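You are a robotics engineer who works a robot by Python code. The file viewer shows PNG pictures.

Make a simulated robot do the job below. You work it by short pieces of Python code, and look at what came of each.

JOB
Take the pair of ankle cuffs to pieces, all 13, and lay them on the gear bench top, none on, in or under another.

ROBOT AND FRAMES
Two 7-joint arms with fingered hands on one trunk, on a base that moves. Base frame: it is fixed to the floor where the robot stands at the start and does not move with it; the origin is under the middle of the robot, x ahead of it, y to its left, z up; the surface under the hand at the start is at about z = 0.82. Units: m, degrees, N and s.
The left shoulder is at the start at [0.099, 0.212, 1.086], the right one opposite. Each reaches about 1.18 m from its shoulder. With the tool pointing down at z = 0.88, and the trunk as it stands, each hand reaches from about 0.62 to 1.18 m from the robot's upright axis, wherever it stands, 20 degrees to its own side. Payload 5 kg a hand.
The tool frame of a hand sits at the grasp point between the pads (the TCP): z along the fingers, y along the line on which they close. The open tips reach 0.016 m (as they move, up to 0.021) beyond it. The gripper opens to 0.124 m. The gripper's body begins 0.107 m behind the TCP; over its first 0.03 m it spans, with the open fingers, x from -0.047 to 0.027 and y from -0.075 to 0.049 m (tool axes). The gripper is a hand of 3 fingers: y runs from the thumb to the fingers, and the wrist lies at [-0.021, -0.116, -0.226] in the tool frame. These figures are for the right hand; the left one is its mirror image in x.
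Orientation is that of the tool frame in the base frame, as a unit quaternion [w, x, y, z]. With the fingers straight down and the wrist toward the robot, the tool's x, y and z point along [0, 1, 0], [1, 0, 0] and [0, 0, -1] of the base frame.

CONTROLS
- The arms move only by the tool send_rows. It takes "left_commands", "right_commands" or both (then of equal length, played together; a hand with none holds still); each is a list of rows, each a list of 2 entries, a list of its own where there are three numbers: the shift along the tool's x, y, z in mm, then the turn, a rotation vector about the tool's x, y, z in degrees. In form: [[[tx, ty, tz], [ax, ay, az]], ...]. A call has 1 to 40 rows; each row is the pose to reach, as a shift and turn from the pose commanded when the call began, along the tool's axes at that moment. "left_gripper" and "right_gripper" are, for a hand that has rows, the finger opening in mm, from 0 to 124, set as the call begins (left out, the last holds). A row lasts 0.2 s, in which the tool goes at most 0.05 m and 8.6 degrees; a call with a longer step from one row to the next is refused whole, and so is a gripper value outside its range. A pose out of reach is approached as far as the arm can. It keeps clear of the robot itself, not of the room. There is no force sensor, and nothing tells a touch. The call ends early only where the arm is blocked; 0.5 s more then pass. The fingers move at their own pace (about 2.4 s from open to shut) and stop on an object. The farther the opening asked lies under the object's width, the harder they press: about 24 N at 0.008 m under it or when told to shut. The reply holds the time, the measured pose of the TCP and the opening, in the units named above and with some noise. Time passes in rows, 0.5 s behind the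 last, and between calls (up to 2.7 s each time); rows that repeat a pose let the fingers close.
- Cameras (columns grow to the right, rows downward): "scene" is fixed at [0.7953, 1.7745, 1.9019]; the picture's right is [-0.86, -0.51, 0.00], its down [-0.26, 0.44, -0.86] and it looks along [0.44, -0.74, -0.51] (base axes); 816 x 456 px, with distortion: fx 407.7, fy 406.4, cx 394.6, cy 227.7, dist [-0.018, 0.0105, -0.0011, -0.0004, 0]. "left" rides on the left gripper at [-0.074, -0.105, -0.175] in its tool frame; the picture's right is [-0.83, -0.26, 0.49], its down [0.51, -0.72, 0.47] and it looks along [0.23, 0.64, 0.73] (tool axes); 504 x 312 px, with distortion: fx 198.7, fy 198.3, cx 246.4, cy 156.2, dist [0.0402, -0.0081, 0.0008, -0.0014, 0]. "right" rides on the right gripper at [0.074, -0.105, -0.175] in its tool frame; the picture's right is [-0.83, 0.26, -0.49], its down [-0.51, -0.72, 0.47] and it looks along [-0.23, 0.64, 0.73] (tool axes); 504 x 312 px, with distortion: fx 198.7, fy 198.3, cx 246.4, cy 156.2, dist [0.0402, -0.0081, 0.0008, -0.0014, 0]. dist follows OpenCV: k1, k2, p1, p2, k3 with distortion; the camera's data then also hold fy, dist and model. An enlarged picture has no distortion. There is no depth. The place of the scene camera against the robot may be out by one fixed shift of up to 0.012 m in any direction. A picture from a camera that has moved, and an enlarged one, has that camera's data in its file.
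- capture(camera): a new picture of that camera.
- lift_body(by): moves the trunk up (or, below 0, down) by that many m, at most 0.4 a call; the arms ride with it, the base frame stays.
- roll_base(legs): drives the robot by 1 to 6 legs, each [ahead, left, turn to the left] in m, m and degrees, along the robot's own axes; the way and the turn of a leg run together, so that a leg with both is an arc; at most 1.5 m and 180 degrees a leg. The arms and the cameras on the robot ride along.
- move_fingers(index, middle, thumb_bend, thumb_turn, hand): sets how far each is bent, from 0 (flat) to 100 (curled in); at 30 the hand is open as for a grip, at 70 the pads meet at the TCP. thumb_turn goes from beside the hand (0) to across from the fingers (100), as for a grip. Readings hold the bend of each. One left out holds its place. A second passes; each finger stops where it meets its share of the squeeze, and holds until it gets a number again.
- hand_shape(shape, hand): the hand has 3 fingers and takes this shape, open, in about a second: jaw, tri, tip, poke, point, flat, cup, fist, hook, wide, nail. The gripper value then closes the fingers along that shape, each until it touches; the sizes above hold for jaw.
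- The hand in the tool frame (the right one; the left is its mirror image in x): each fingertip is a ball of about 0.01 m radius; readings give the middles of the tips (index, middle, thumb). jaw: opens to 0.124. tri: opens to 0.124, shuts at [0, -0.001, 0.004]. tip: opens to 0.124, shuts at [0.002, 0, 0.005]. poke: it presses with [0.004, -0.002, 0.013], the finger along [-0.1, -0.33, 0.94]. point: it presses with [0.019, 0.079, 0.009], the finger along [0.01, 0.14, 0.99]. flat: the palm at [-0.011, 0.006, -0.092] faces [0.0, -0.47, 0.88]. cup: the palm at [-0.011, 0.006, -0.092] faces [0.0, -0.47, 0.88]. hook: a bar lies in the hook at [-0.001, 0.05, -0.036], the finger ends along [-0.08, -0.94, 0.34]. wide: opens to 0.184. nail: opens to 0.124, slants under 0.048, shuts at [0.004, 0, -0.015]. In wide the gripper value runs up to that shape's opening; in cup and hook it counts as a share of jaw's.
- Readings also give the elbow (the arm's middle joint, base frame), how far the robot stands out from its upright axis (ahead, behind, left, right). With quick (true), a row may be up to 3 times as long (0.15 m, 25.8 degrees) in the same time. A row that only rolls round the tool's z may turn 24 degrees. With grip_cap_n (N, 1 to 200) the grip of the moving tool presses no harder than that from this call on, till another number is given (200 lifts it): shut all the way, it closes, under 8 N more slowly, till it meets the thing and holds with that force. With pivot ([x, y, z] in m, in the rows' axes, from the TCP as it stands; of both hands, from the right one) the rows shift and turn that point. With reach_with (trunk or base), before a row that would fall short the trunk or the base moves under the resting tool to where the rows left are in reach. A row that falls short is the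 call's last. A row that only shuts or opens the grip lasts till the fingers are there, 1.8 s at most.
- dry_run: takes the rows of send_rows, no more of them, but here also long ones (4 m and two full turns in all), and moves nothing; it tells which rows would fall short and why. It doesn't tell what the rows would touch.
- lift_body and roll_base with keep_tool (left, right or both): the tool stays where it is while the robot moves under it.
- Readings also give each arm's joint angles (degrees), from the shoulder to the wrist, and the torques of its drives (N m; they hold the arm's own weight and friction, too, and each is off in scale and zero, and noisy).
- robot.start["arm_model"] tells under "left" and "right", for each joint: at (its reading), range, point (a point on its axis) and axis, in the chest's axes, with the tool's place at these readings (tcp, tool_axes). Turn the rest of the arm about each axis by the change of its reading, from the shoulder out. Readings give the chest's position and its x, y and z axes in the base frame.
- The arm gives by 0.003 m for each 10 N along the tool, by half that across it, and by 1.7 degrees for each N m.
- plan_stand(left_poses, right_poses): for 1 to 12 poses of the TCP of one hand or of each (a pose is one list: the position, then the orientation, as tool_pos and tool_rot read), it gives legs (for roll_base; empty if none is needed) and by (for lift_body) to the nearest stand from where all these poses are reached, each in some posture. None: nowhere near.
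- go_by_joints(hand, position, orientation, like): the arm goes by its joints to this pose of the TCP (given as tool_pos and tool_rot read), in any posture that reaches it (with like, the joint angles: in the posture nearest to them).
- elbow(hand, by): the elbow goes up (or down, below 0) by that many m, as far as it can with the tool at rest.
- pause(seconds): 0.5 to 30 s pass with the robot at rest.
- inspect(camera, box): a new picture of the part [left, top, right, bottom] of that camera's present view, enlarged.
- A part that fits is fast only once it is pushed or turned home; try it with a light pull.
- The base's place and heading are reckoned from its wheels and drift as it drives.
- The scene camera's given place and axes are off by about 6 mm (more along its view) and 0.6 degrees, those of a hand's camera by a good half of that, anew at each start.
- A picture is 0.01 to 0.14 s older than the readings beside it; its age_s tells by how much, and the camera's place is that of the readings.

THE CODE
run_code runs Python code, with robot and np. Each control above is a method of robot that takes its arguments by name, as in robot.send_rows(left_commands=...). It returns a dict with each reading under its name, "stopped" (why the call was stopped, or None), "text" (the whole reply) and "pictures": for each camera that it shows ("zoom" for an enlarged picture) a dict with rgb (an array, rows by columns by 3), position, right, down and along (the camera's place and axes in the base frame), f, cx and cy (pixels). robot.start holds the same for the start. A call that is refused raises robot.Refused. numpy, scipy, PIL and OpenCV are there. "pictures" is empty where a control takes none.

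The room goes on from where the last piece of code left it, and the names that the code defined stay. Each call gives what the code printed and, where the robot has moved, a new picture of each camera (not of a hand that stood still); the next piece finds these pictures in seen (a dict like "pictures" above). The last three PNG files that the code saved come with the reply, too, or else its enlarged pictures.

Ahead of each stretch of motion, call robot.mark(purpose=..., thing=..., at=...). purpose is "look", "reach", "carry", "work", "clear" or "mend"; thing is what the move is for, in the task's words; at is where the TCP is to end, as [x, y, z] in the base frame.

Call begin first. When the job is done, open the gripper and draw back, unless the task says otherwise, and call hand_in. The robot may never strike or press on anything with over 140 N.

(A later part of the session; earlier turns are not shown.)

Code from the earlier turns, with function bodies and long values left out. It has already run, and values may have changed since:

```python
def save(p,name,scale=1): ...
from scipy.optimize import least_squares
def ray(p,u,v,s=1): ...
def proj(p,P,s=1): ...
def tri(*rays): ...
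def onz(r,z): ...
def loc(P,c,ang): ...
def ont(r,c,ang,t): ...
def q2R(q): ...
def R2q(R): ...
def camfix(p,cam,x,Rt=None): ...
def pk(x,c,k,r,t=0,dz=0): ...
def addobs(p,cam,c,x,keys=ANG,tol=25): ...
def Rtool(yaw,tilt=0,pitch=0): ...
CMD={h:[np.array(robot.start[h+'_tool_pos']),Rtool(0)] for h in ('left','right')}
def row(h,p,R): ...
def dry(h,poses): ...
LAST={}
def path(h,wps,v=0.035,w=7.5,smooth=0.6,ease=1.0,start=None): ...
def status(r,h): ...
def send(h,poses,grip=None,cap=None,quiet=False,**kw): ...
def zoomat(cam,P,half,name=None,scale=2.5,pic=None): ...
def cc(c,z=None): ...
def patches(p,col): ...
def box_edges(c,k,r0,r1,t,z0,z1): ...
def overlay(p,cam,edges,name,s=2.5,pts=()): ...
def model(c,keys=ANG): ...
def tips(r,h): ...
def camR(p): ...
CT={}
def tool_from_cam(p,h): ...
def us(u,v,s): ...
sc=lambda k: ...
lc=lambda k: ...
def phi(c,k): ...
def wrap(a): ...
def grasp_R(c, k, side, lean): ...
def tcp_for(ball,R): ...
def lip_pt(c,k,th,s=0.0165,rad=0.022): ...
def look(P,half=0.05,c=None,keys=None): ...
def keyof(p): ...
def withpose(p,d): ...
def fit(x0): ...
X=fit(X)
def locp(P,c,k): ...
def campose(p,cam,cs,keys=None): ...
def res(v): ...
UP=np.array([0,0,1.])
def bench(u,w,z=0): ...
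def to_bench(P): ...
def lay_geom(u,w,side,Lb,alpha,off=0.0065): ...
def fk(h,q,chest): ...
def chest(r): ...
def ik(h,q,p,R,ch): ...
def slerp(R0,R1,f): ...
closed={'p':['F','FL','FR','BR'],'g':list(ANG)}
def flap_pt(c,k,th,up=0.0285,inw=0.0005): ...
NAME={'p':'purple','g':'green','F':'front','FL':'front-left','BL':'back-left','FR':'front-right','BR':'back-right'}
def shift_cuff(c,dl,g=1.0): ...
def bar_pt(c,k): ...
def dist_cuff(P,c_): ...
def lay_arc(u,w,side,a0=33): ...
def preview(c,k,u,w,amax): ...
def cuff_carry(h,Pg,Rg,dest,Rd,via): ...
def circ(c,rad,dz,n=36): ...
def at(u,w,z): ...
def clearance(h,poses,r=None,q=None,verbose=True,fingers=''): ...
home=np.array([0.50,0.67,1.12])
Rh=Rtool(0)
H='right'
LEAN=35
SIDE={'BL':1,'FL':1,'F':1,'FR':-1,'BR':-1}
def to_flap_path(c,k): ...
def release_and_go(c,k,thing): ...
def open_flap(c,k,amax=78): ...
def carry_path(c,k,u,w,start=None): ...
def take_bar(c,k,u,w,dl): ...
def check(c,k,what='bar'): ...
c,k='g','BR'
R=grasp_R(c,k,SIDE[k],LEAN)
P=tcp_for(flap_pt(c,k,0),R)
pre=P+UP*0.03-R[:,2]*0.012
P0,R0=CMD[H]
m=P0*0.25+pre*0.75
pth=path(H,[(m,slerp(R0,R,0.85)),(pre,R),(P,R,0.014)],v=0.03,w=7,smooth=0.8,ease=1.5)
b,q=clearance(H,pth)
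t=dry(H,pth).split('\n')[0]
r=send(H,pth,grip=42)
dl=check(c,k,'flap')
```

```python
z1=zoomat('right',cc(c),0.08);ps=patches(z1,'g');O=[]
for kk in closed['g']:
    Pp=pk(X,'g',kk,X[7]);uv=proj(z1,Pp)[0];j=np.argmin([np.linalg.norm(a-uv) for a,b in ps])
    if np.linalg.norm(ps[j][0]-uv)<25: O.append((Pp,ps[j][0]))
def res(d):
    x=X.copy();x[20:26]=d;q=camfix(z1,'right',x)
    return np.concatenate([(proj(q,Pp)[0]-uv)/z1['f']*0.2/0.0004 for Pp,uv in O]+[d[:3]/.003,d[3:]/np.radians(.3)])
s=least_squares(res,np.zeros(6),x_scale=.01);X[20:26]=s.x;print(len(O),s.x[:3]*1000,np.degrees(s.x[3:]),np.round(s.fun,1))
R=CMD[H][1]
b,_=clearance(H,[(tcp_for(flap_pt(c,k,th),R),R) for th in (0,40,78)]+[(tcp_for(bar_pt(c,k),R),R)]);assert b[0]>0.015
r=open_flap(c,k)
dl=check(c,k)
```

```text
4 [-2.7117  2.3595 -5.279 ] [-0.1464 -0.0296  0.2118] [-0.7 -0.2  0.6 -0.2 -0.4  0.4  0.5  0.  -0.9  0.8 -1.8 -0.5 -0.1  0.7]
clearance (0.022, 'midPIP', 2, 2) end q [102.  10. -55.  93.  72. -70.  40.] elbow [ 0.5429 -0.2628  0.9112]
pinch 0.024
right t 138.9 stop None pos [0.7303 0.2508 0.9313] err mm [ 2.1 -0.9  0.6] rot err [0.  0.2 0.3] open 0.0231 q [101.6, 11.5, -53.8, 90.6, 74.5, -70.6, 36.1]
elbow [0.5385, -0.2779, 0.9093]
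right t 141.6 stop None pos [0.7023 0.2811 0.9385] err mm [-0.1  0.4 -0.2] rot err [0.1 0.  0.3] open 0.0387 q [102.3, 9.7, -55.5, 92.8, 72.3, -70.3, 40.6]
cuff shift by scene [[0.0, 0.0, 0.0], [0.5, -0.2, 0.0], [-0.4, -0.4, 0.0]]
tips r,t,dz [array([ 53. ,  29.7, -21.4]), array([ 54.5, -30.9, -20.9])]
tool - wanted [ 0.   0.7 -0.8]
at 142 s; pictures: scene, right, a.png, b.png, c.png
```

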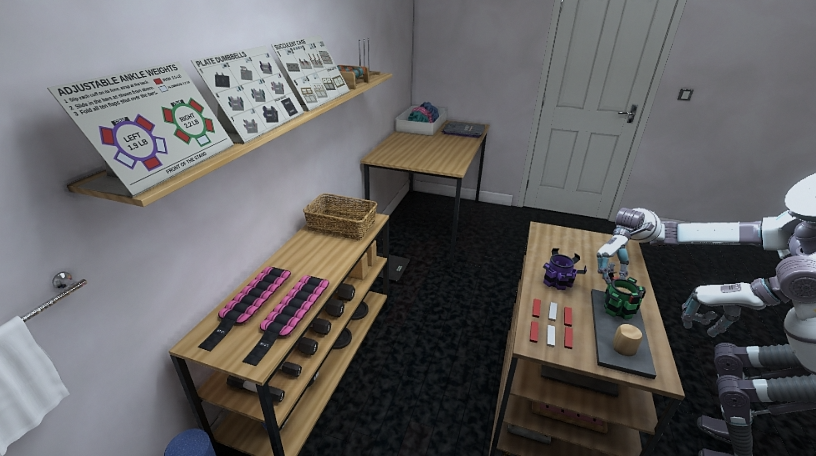

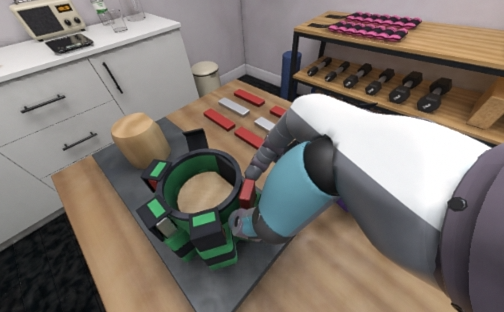

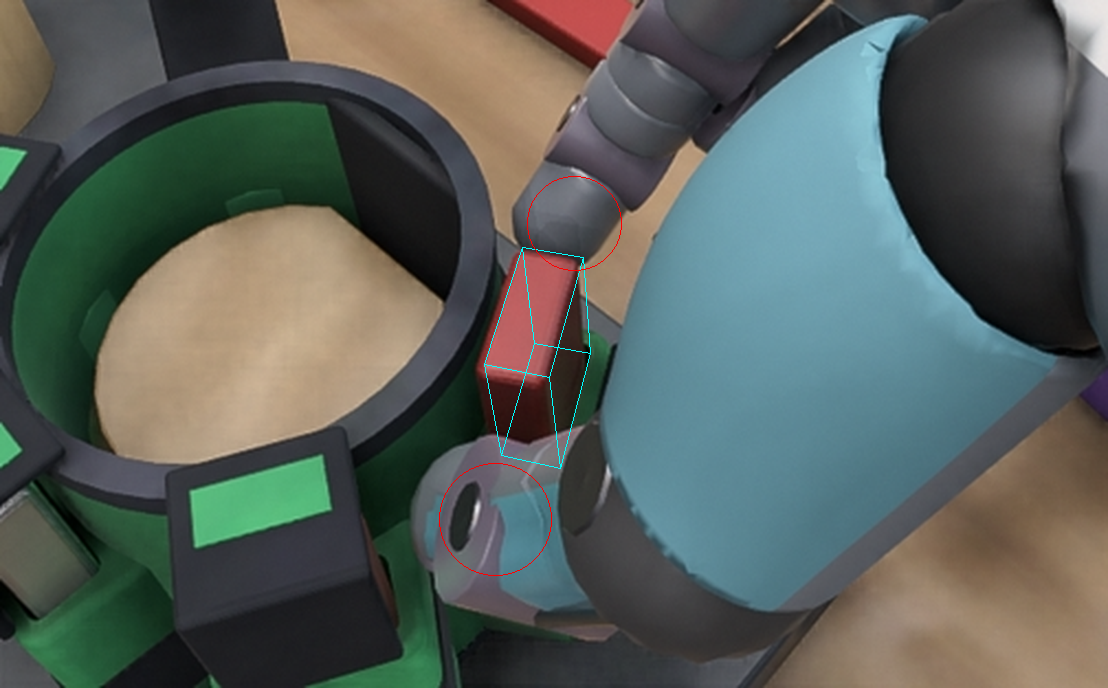

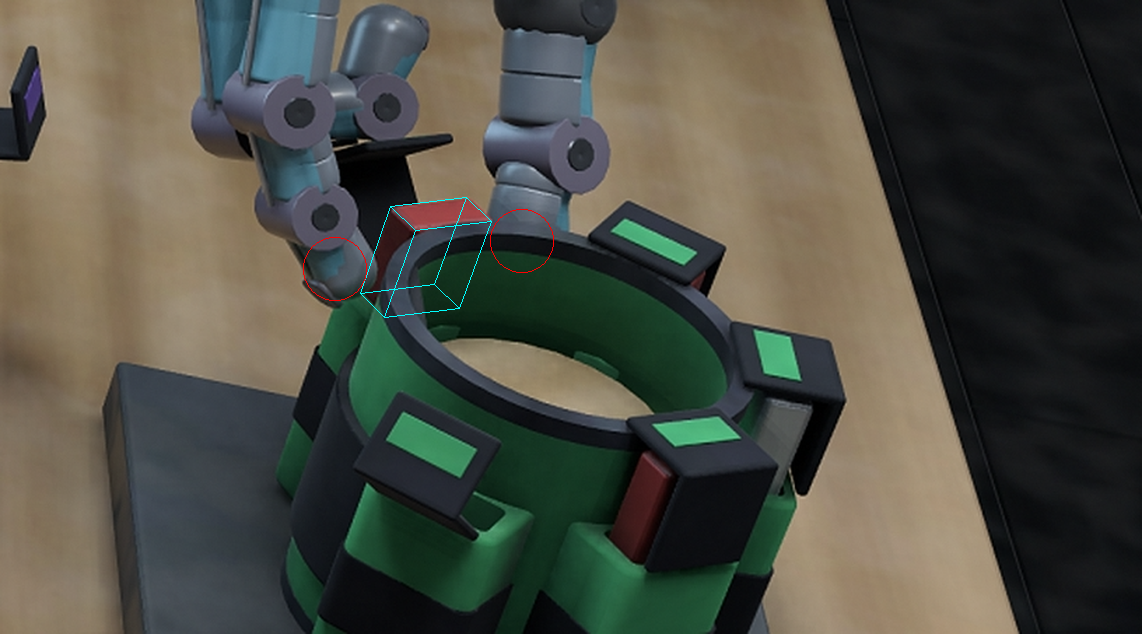

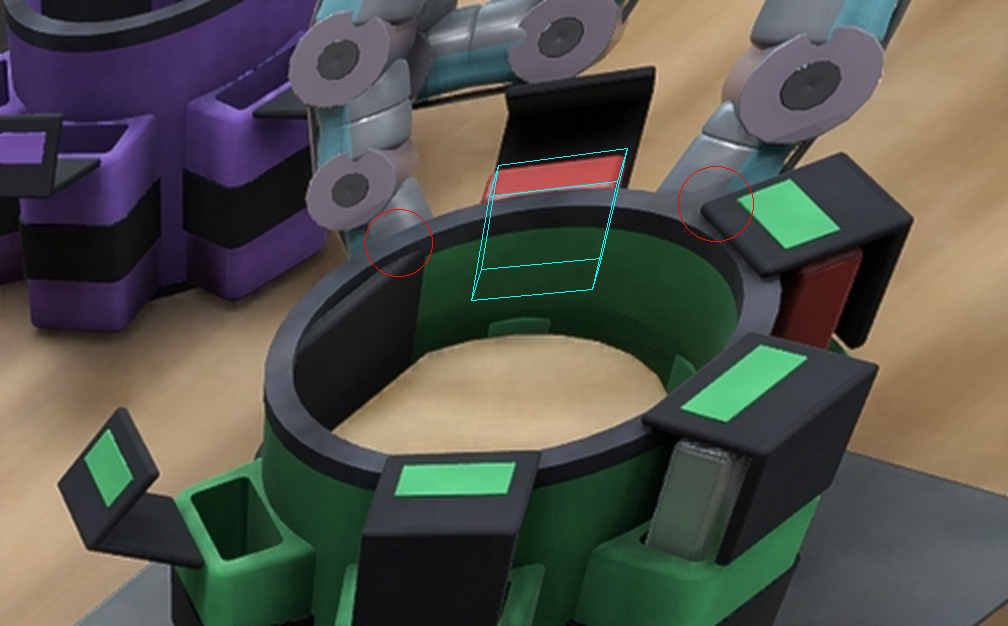

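```python
dl=-(pk(X,c,k,0.002)-pk(X,c,k,0))
r=take_bar(c,k,0.80,0.395,dl)
```

```text
clearance (0.042, 'palm2', 0, 0) end q [113.  22. -71.  74.  45. -75.  35.] elbow [ 0.546  -0.361   0.9958]
every row is in reach 25
pinch 0.0215 [[0.0032, 0.0175, 0.0053], [-0.0129, -0.0042, -0.064], [0.0001, -0.0224, 0.003]]
right t 148.5 stop None pos [ 0.9794 -0.0534  0.8374] err mm [-0.3 -0.7  1.3] rot err [-0.1 -0.1 -0. ] open 0.021 q [113.0, 22.0, -70.4, 73.6, 44.8, -75.1, 34.2]
elbow [0.5441, -0.3609, 0.9955] [[0.0032, 0.0173, 0.0051], [-0.0132, -0.003, -0.0708], [0.0025, -0.022, 0.0027]]
at 148 s; pictures: scene, right, b.png
```

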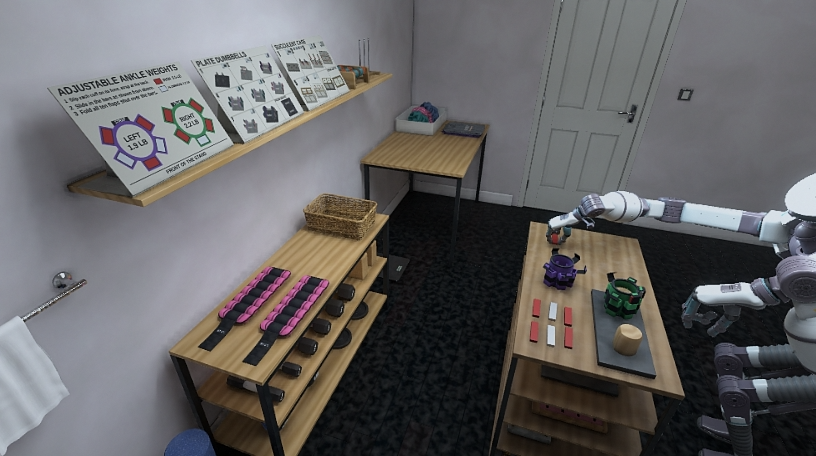

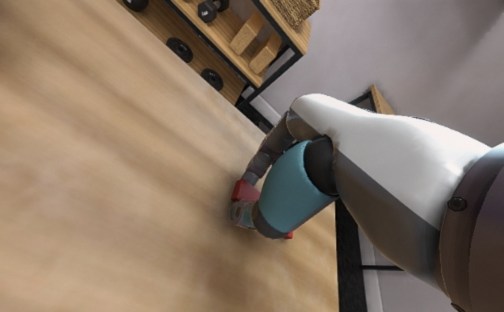

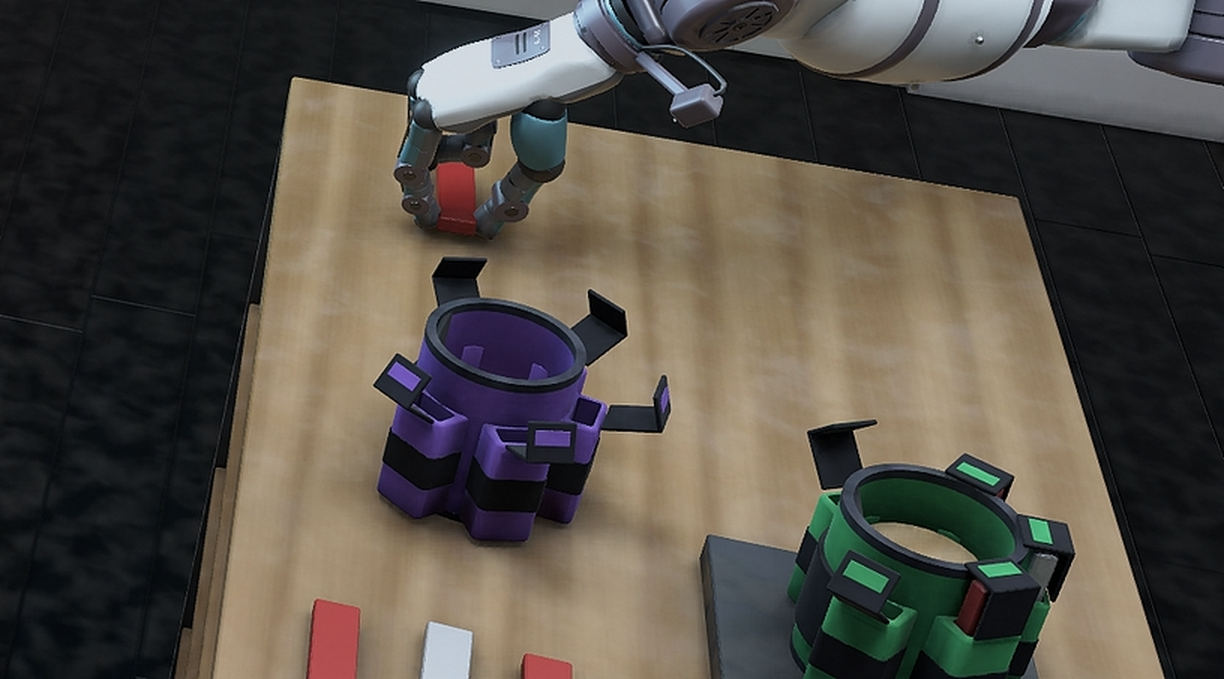

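```python
def preview(c,k,u,w,amax=78):
    pth=to_flap_path(c,k);b1,q=clearance(H,pth)
    R=pth[-1][1];a=[(tcp_for(flap_pt(c,k,th),R),R) for th in np.linspace(0,amax,4)]+[(tcp_for(bar_pt(c,k),R),R)]
    b2,q=clearance(H,a,q=q)
    cp=carry_path(c,k,u,w,start=a[-1]);b3,q=clearance(H,cp,q=q)
    t=dry(H,pth[1::2]+a+cp[1::2]+cp[-1:]).split('\n')[0];print(t)
    return t.startswith('every') and min(b1[0],b2[0],b3[0])>0.012
c,k='g','FR'
ok=preview(c,k,0.80,0.33)
if ok:
    r=release_and_go(c,k,'back-right bar of the green cuff');print(r['right_elbow'])
    dl=check(c,k,'flap')
```

```text
clearance (0.046, 'fore', 1, 18) end q [ 105.    7.  -66.  118.   28. -105.  115.] elbow [ 0.5501 -0.2336  0.9246]
clearance (0.041, 'fore', 1, 3) end q [ 104.    6.  -68.  117.   27. -103.  115.] elbow [ 0.548  -0.2284  0.9183]
clearance (0.043, 'fore', 1, 0) end q [110.  28. -69.  88.  43. -81.  39.] elbow [ 0.523  -0.407   0.9758]
every row is in reach
clearance (0.046, 'fore', 1, 18) end q [ 105.    7.  -66.  118.   28. -105.  115.] elbow [ 0.5501 -0.2336  0.9246]
every row is in reach 19
right t 154.3 stop None pos [0.6451 0.2594 0.9517] err mm [ 1.9  0.3 -1. ] rot err [ 0.1 -0.2  0. ] open 0.0412 q [116.8, 10.5, -76.8, 117.7, 37.6, -97.3, 126.4]
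[0.5669, -0.263, 1.0173]
cuff shift by scene [[0.0, 0.2, -0.0], [0.5, 0.0, 0.0]]
tips r,t,dz [array([63.1, 31.5, -6.8]), array([ 64.5, -32.1,  -6.8])]
tool - wanted [ 1.5  0.5 -0.6]
at 154 s; pictures: scene, right, a.png, b.png, c.png
```

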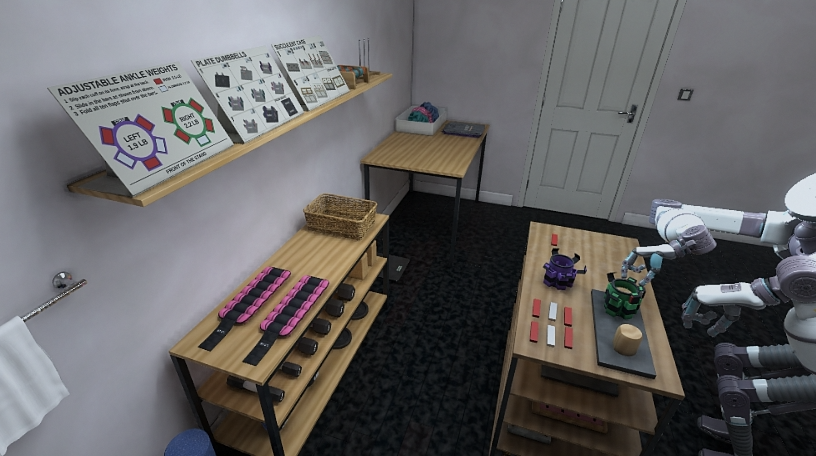

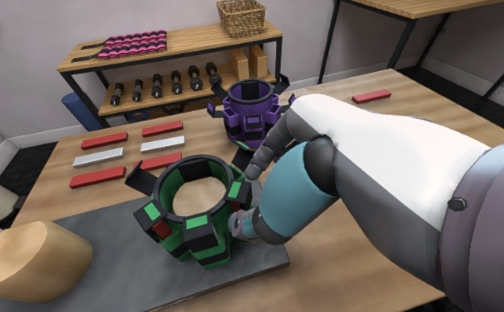

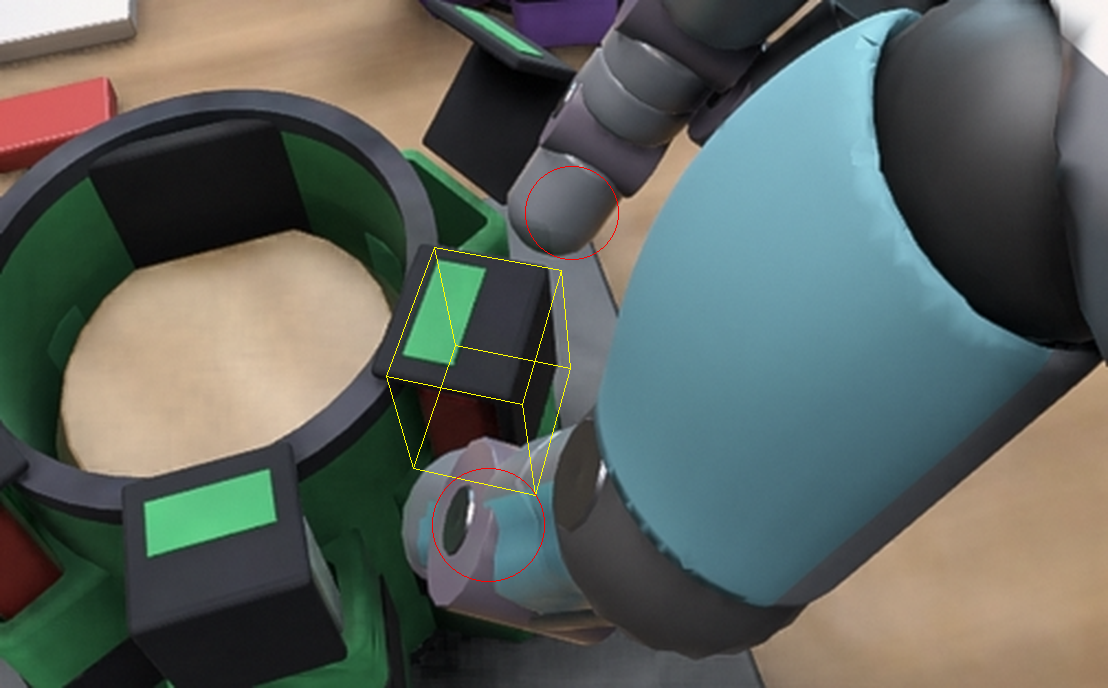

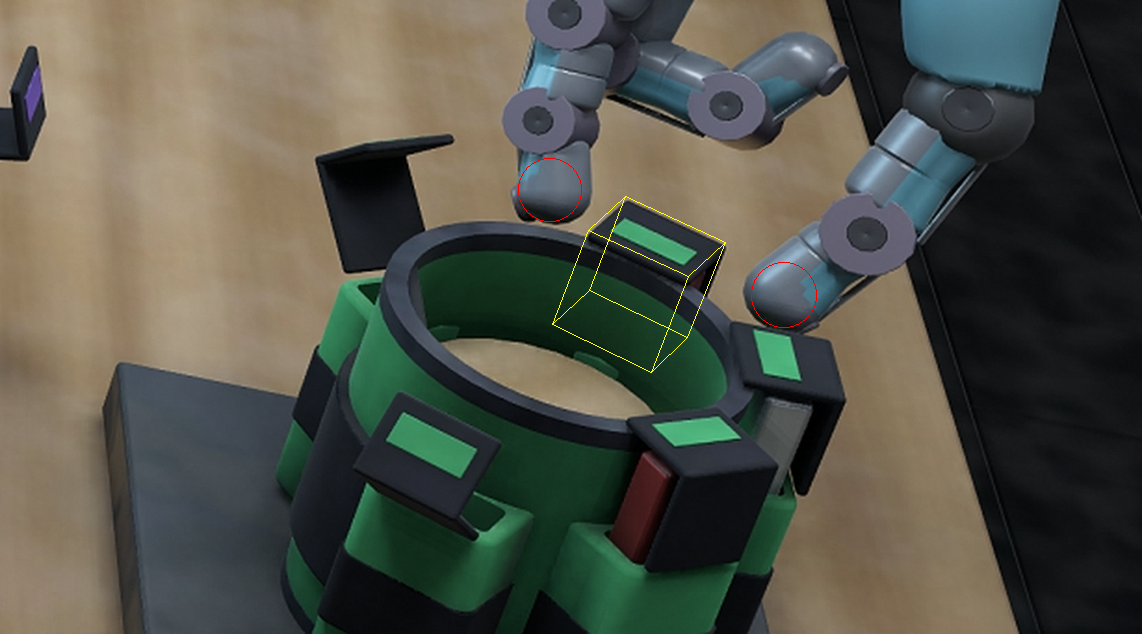

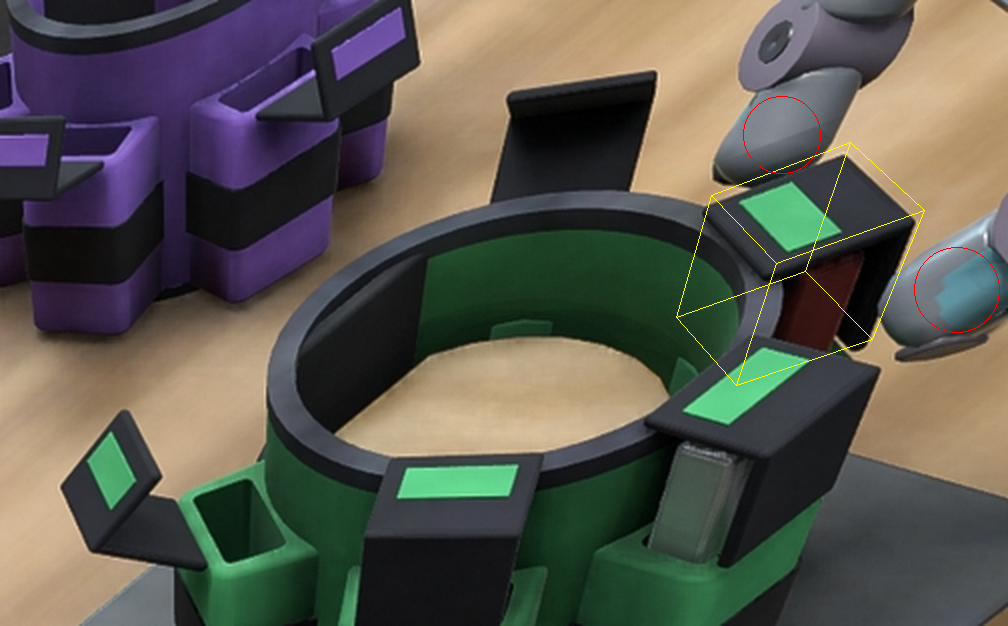

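```python
r=open_flap(c,k)
dl=check(c,k)
```

```text
pinch 0.0247
right t 157.3 stop None pos [0.6345 0.2332 0.9287] err mm [-0.   0.8 -2. ] rot err [-0.2  0.   0. ] open 0.0237 q [114.6, 14.0, -78.0, 121.9, 35.6, -96.9, 127.2]
elbow [0.5626, -0.2933, 1.0014]
right t 159.9 stop None pos [0.6471 0.2697 0.939 ] err mm [0.3 0.5 0.3] rot err [ 0.  -0.1 -0.2] open 0.0392 q [115.8, 9.5, -77.6, 116.5, 36.1, -96.6, 126.4]
cuff shift by scene [[-0.4, 0.2, 0.0], [0.7, -0.2, 0.0]]
tips r,t,dz [array([ 51.9,  29.9, -20.5]), array([ 54.2, -31. , -18.5])]
tool - wanted [0.6 1.3 0.8]
at 160 s; pictures: scene, right, a.png, b.png, c.png
```

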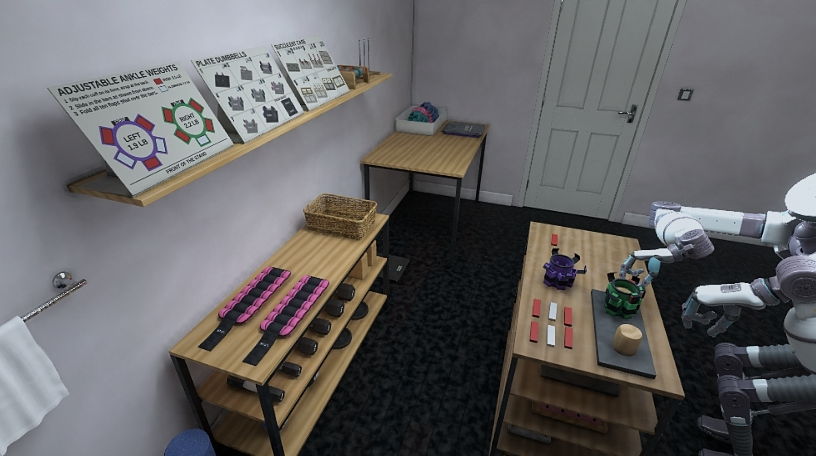

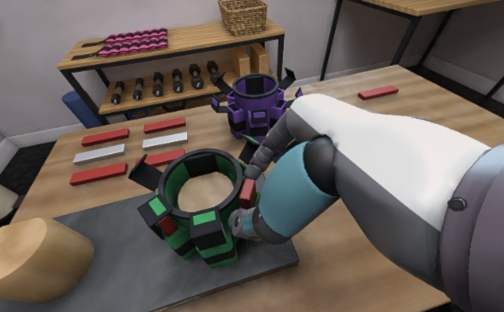

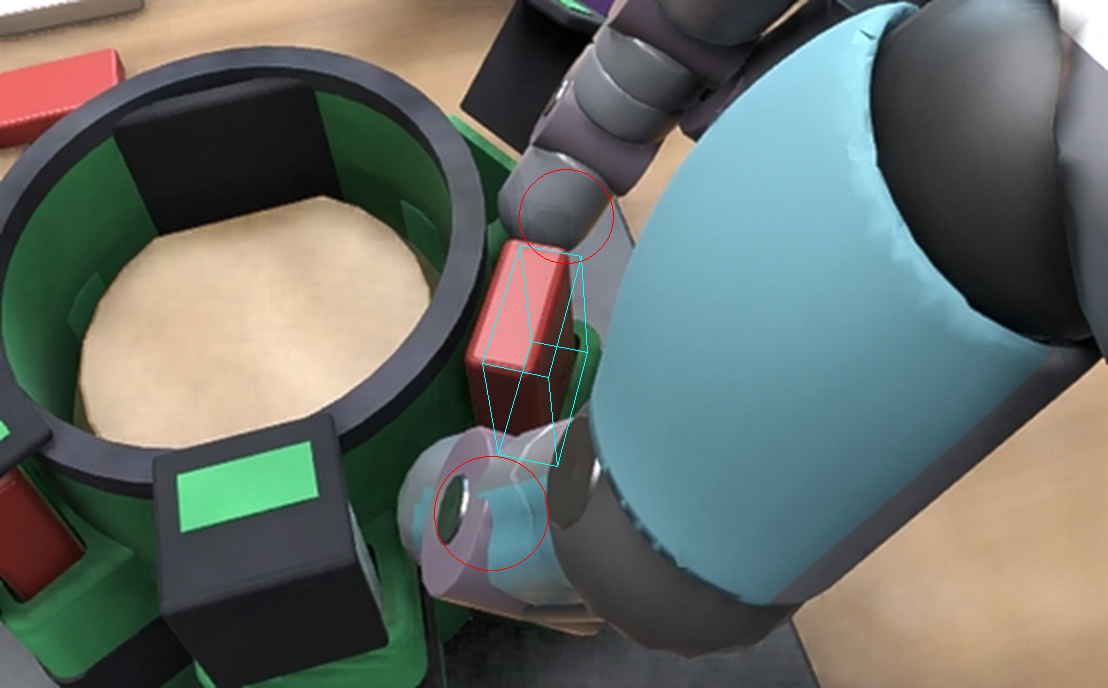

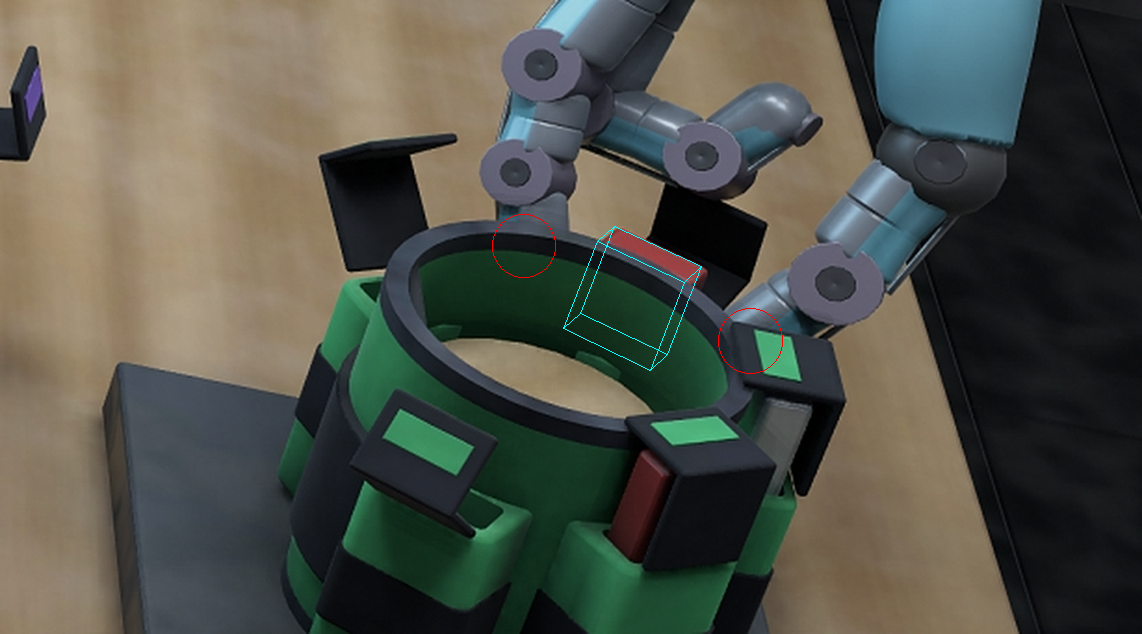

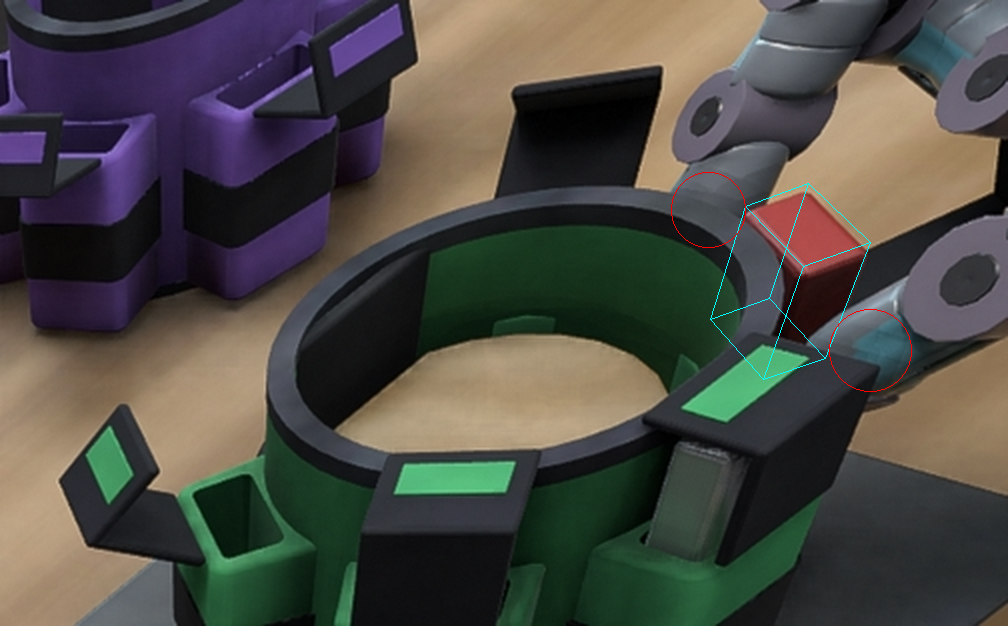

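```python
dl=-(pk(X,c,k,0.0022)-pk(X,c,k,0))
r=take_bar(c,k,0.80,0.33,dl)
```

```text
clearance (0.042, 'palm2', 0, 0) end q [119.  30. -82.  88.  50. -74.  45.] elbow [ 0.5277 -0.4205  1.0347]
every row is in reach 25
pinch 0.0222 [[0.0024, 0.0181, 0.0051], [-0.0127, -0.0039, -0.0641], [0.0001, -0.0216, 0.0031]]
right t 166.9 stop None pos [ 0.9166 -0.0672  0.8381] err mm [ 0.5 -1.4  2. ] rot err [ 0.1 -0.3  0. ] open 0.0217 q [120.1, 30.2, -83.6, 87.6, 51.2, -74.0, 46.1]
elbow [0.5275, -0.422, 1.0406] [[0.0019, 0.0172, 0.005], [-0.0131, -0.0027, -0.0705], [0.0013, -0.0211, 0.0026]]
at 167 s; pictures: scene, right, b.png
```

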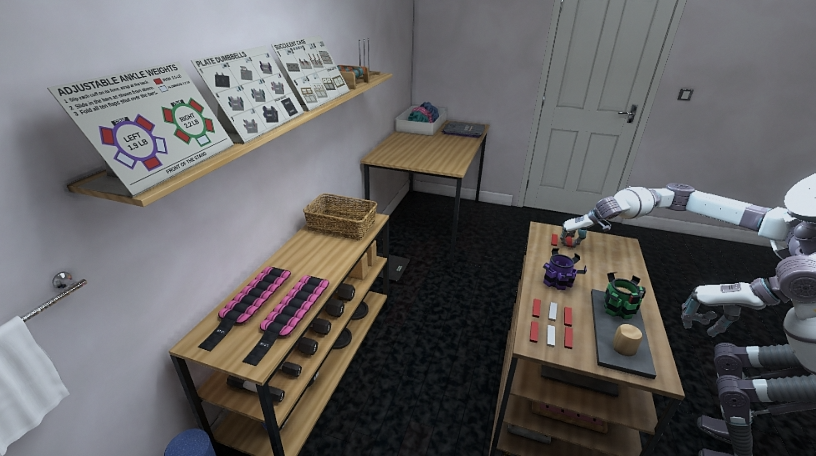

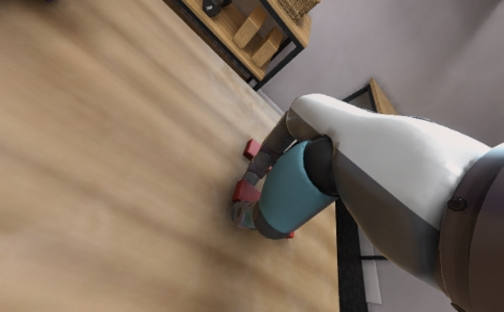

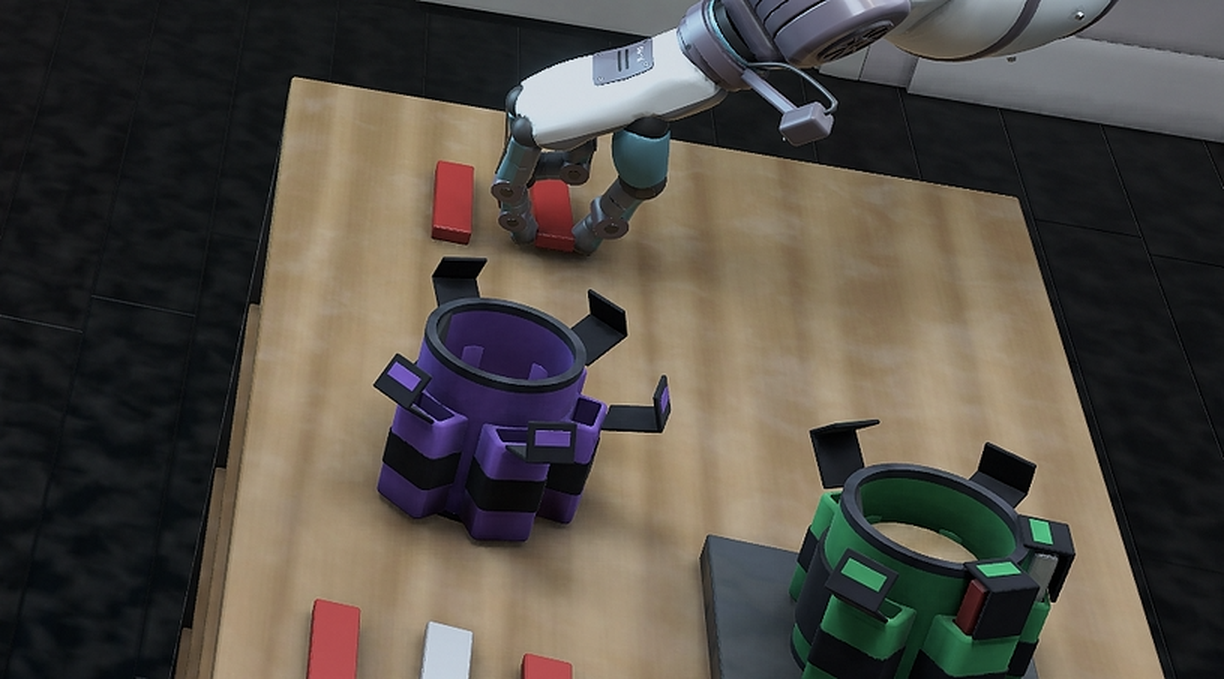

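```python
c,k='g','F'
ok=preview(c,k,0.80,0.265)
if ok:
    r=release_and_go(c,k,'front-right bar of the green cuff');print(r['right_elbow'])
    dl=check(c,k,'flap')
```

```text
clearance (0.071, 'palm2', 0, 19) end q [129.  10. -84. 113.  61. -58.  -2.] elbow [ 0.5744 -0.2627  1.1098]
clearance (0.054, 'palm2', 0, 4) end q [128.  10. -85. 111.  60. -56.  -3.] elbow [ 0.5748 -0.2624  1.1019]
clearance (0.058, 'palm2', 0, 0) end q [115.  46. -77.  97.  65. -61.  45.] elbow [ 0.4489 -0.5321  1.0201]
every row is in reach
clearance (0.071, 'palm2', 0, 19) end q [129.  10. -84. 113.  61. -58.  -2.] elbow [ 0.5744 -0.2627  1.1098]
every row is in reach 20
right t 173.0 stop None pos [0.601  0.31   0.9531] err mm [ 0.6 -0.1 -0.8] rot err [0.3 0.  0.1] open 0.0442 q [128.3, 10.3, -84.0, 112.7, 60.8, -58.1, -2.3]
[0.5763, -0.2622, 1.1124]
cuff shift by scene [[0.5, -0.1, -0.0]]
tips r,t,dz [array([ 64.4, -30.3,  -6. ]), array([64. , 32.4, -4.6])]
tool - wanted [ 0.2 -0.5 -0.2]
at 173 s; pictures: scene, right, a.png, b.png, c.png
```

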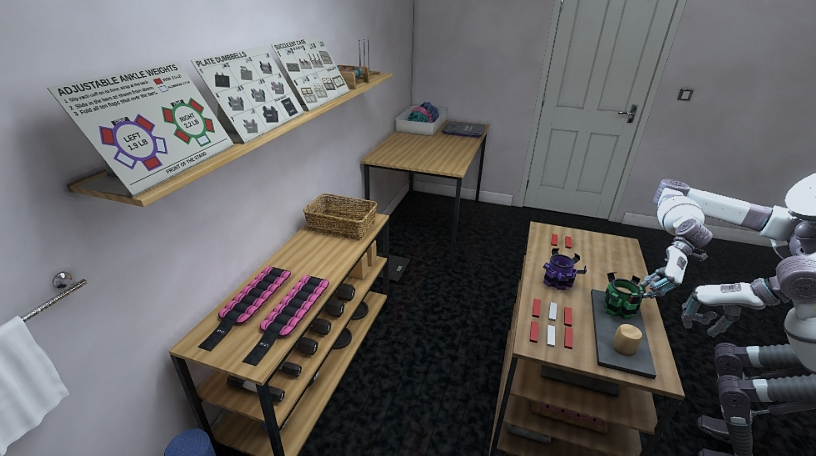

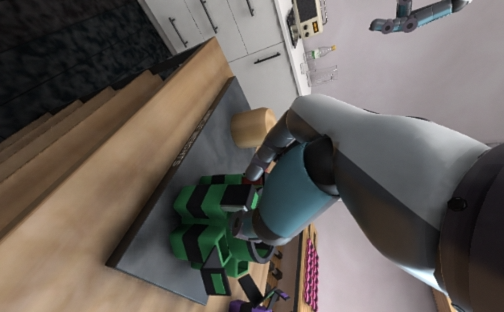

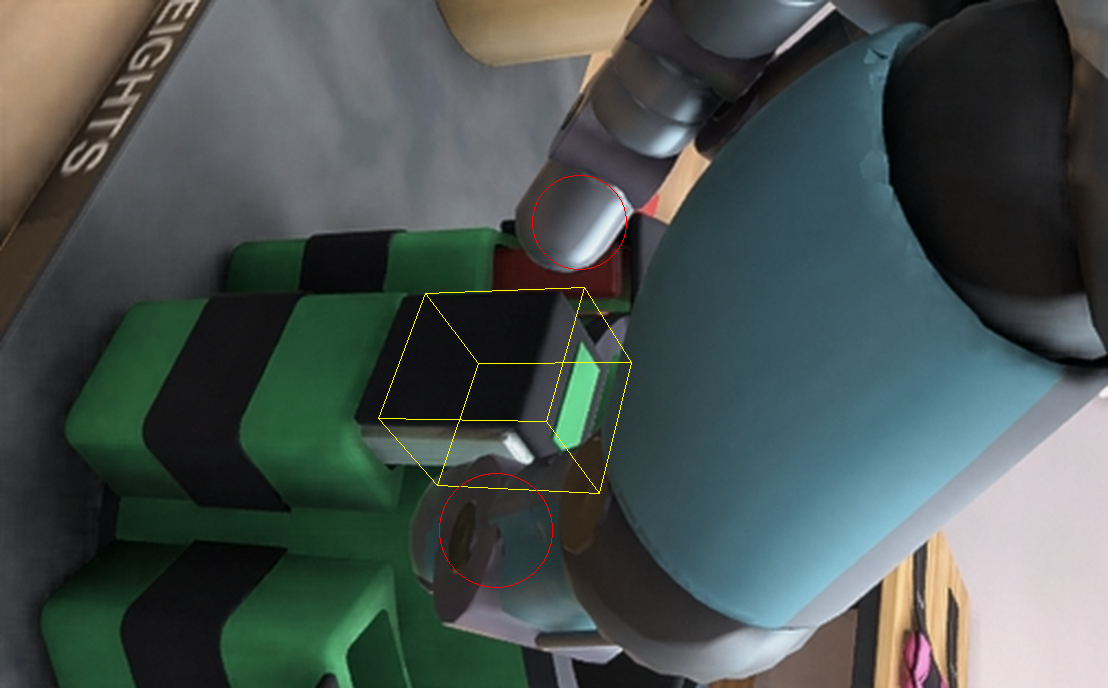

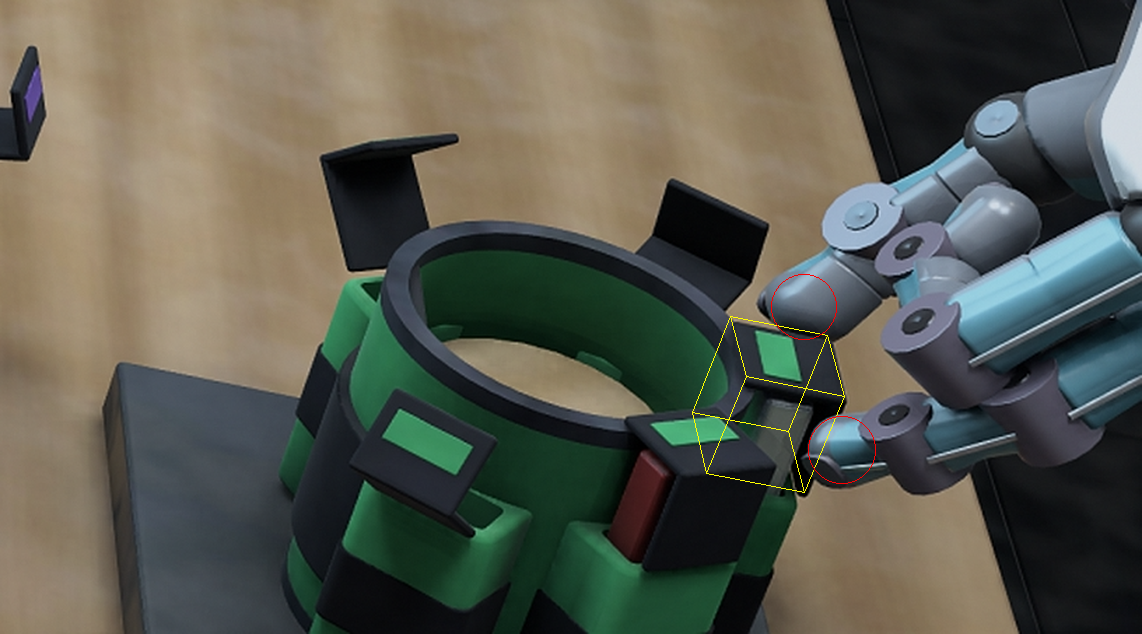

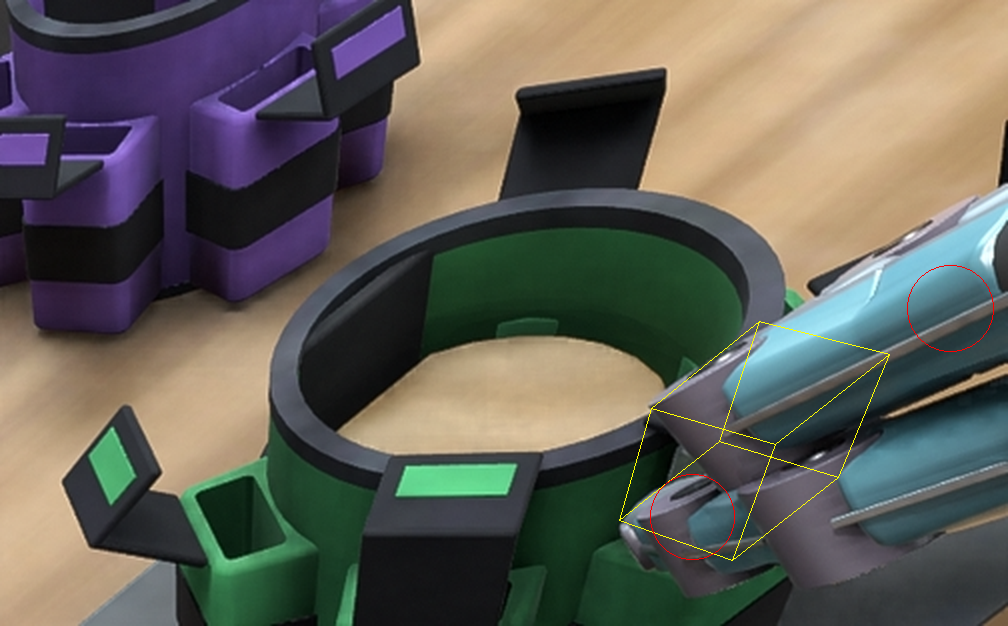

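```python
r=open_flap(c,k)
dl=check(c,k)
```

```text
pinch 0.0248
right t 176.3 stop None pos [0.5721 0.3032 0.9321] err mm [-1.1 -1.1  0.3] rot err [0.3 0.  0.1] open 0.0244 q [127.1, 10.5, -85.3, 116.6, 56.9, -59.2, 2.0]
elbow [0.5756, -0.2653, 1.0988]
right t 179.0 stop None pos [0.6104 0.3123 0.9392] err mm [-0.8  0.2 -0.7] rot err [0.3 0.2 0.1] open 0.0396 q [127.4, 10.2, -85.2, 111.3, 60.1, -56.5, -3.2]
cuff shift by scene [[-0.8, 0.1, 0.0]]
tips r,t,dz [array([ 52.1, -28.3, -20.3]), array([ 52.5,  31.7, -17.9])]
tool - wanted [ 1.1 -0.   0.3]
at 179 s; pictures: scene, right, a.png, b.png, c.png
```

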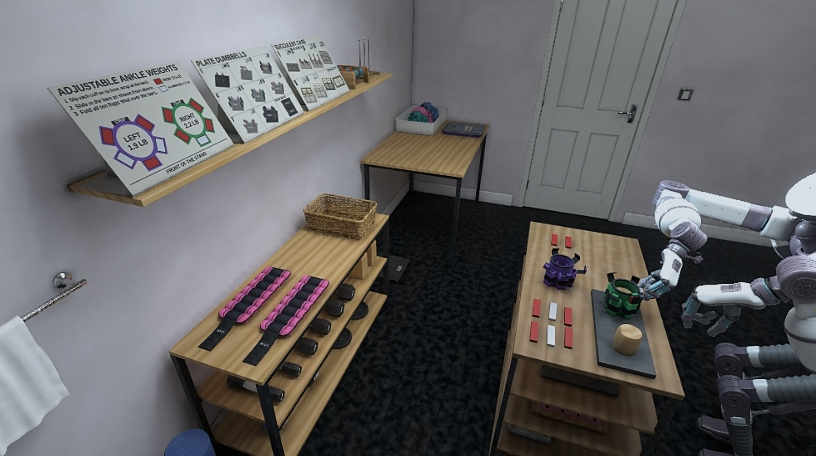

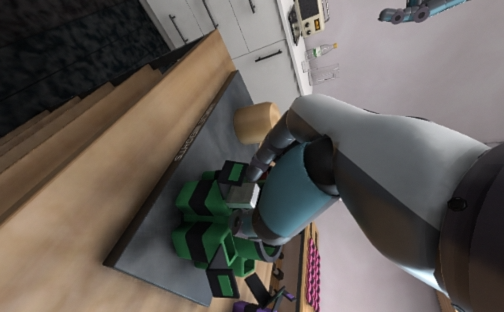

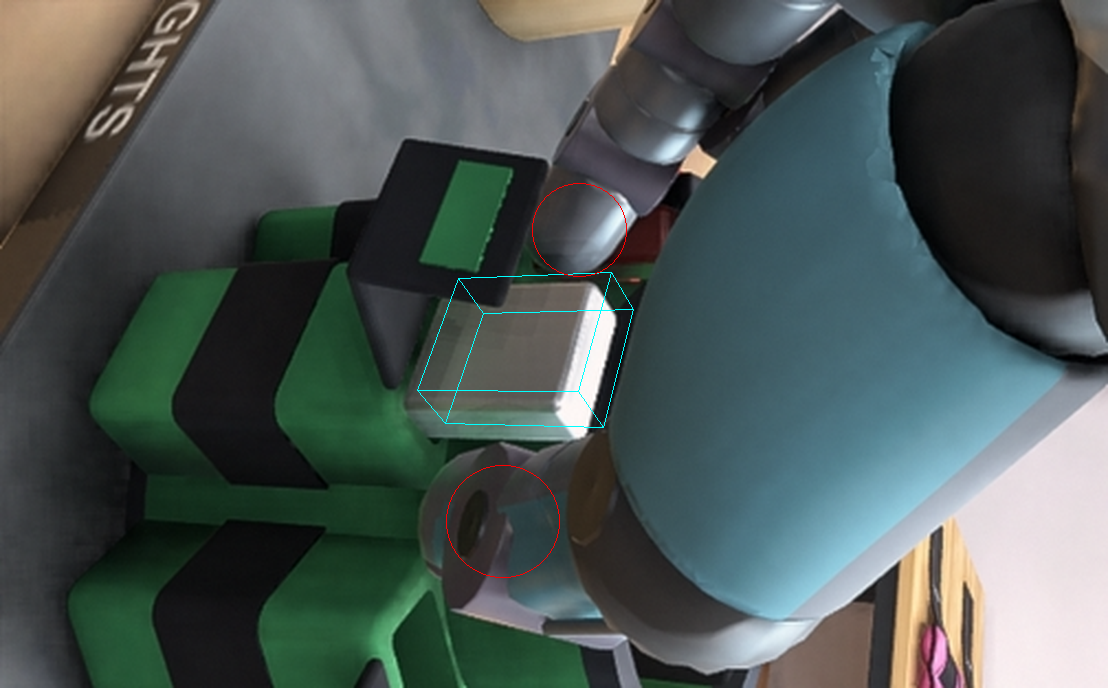

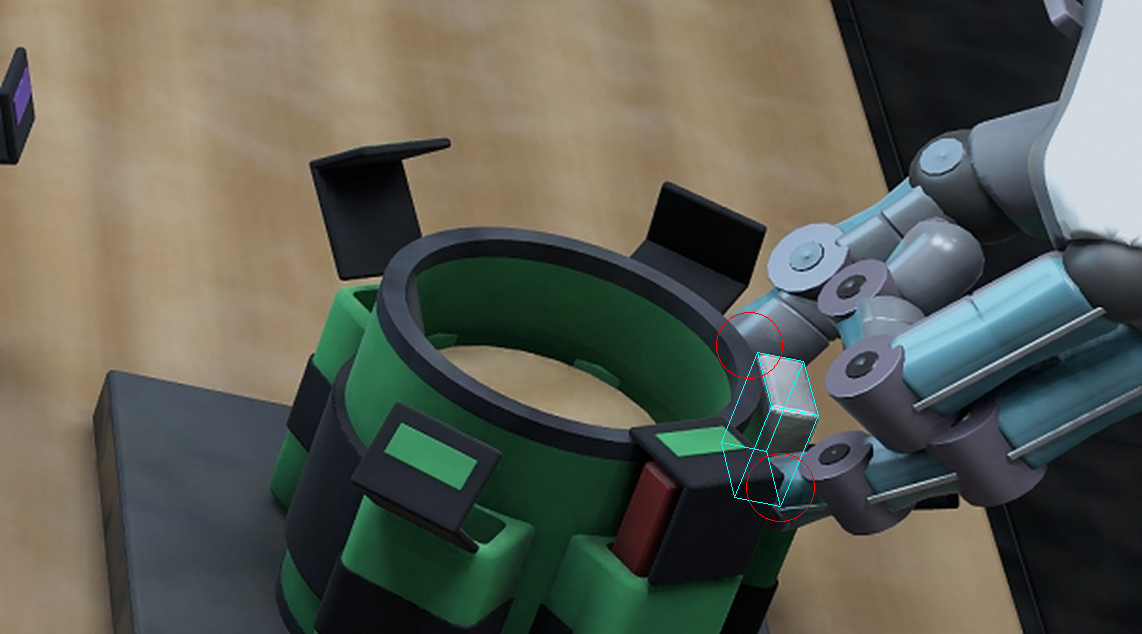

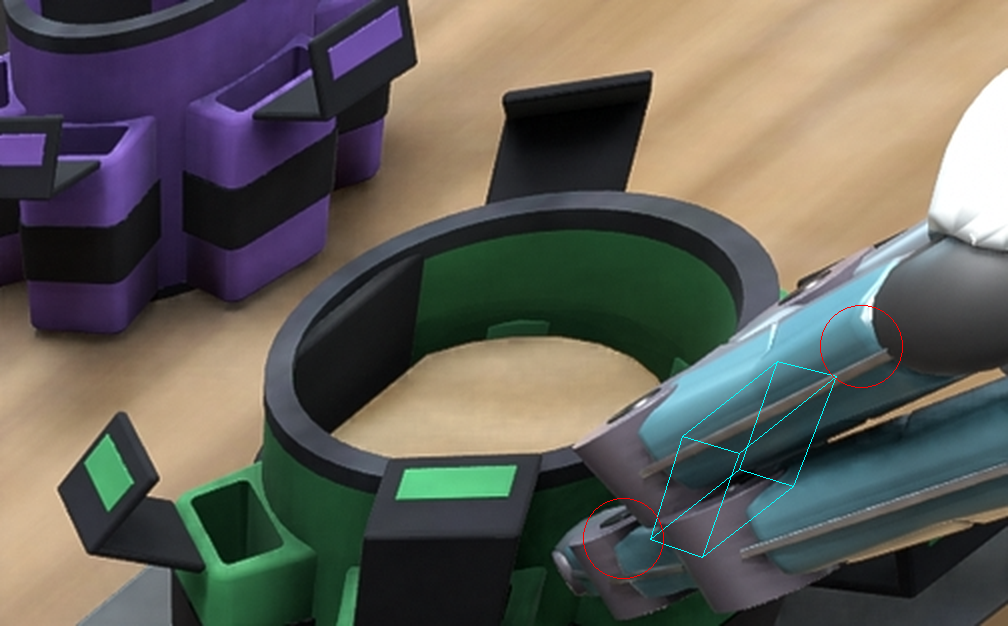

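```python
dl=-(pk(X,c,k,0.0019)-pk(X,c,k,0))
r=take_bar(c,k,0.80,0.265,dl)
```

```text
clearance (0.048, 'palm2', 0, 0) end q [114.  46. -77.  96.  65. -61.  45.] elbow [ 0.4487 -0.532   1.0209]
every row is in reach 27
pinch 0.0214 [[0.0042, 0.0183, 0.0044], [-0.0129, -0.0053, -0.0632], [0.0007, -0.0221, 0.0033]]
right t 186.5 stop None pos [ 0.8648 -0.1378  0.8349] err mm [-0.1  2.1 -0.9] rot err [-0.  -0.1  0.2] open 0.0194 q [113.3, 45.9, -76.2, 96.6, 64.6, -61.0, 44.7]
elbow [0.4523, -0.5328, 1.018] [[0.0031, 0.0139, 0.0041], [-0.0133, -0.0022, -0.0714], [0.0017, -0.0185, 0.0018]]
at 186 s; pictures: scene, right, b.png
```

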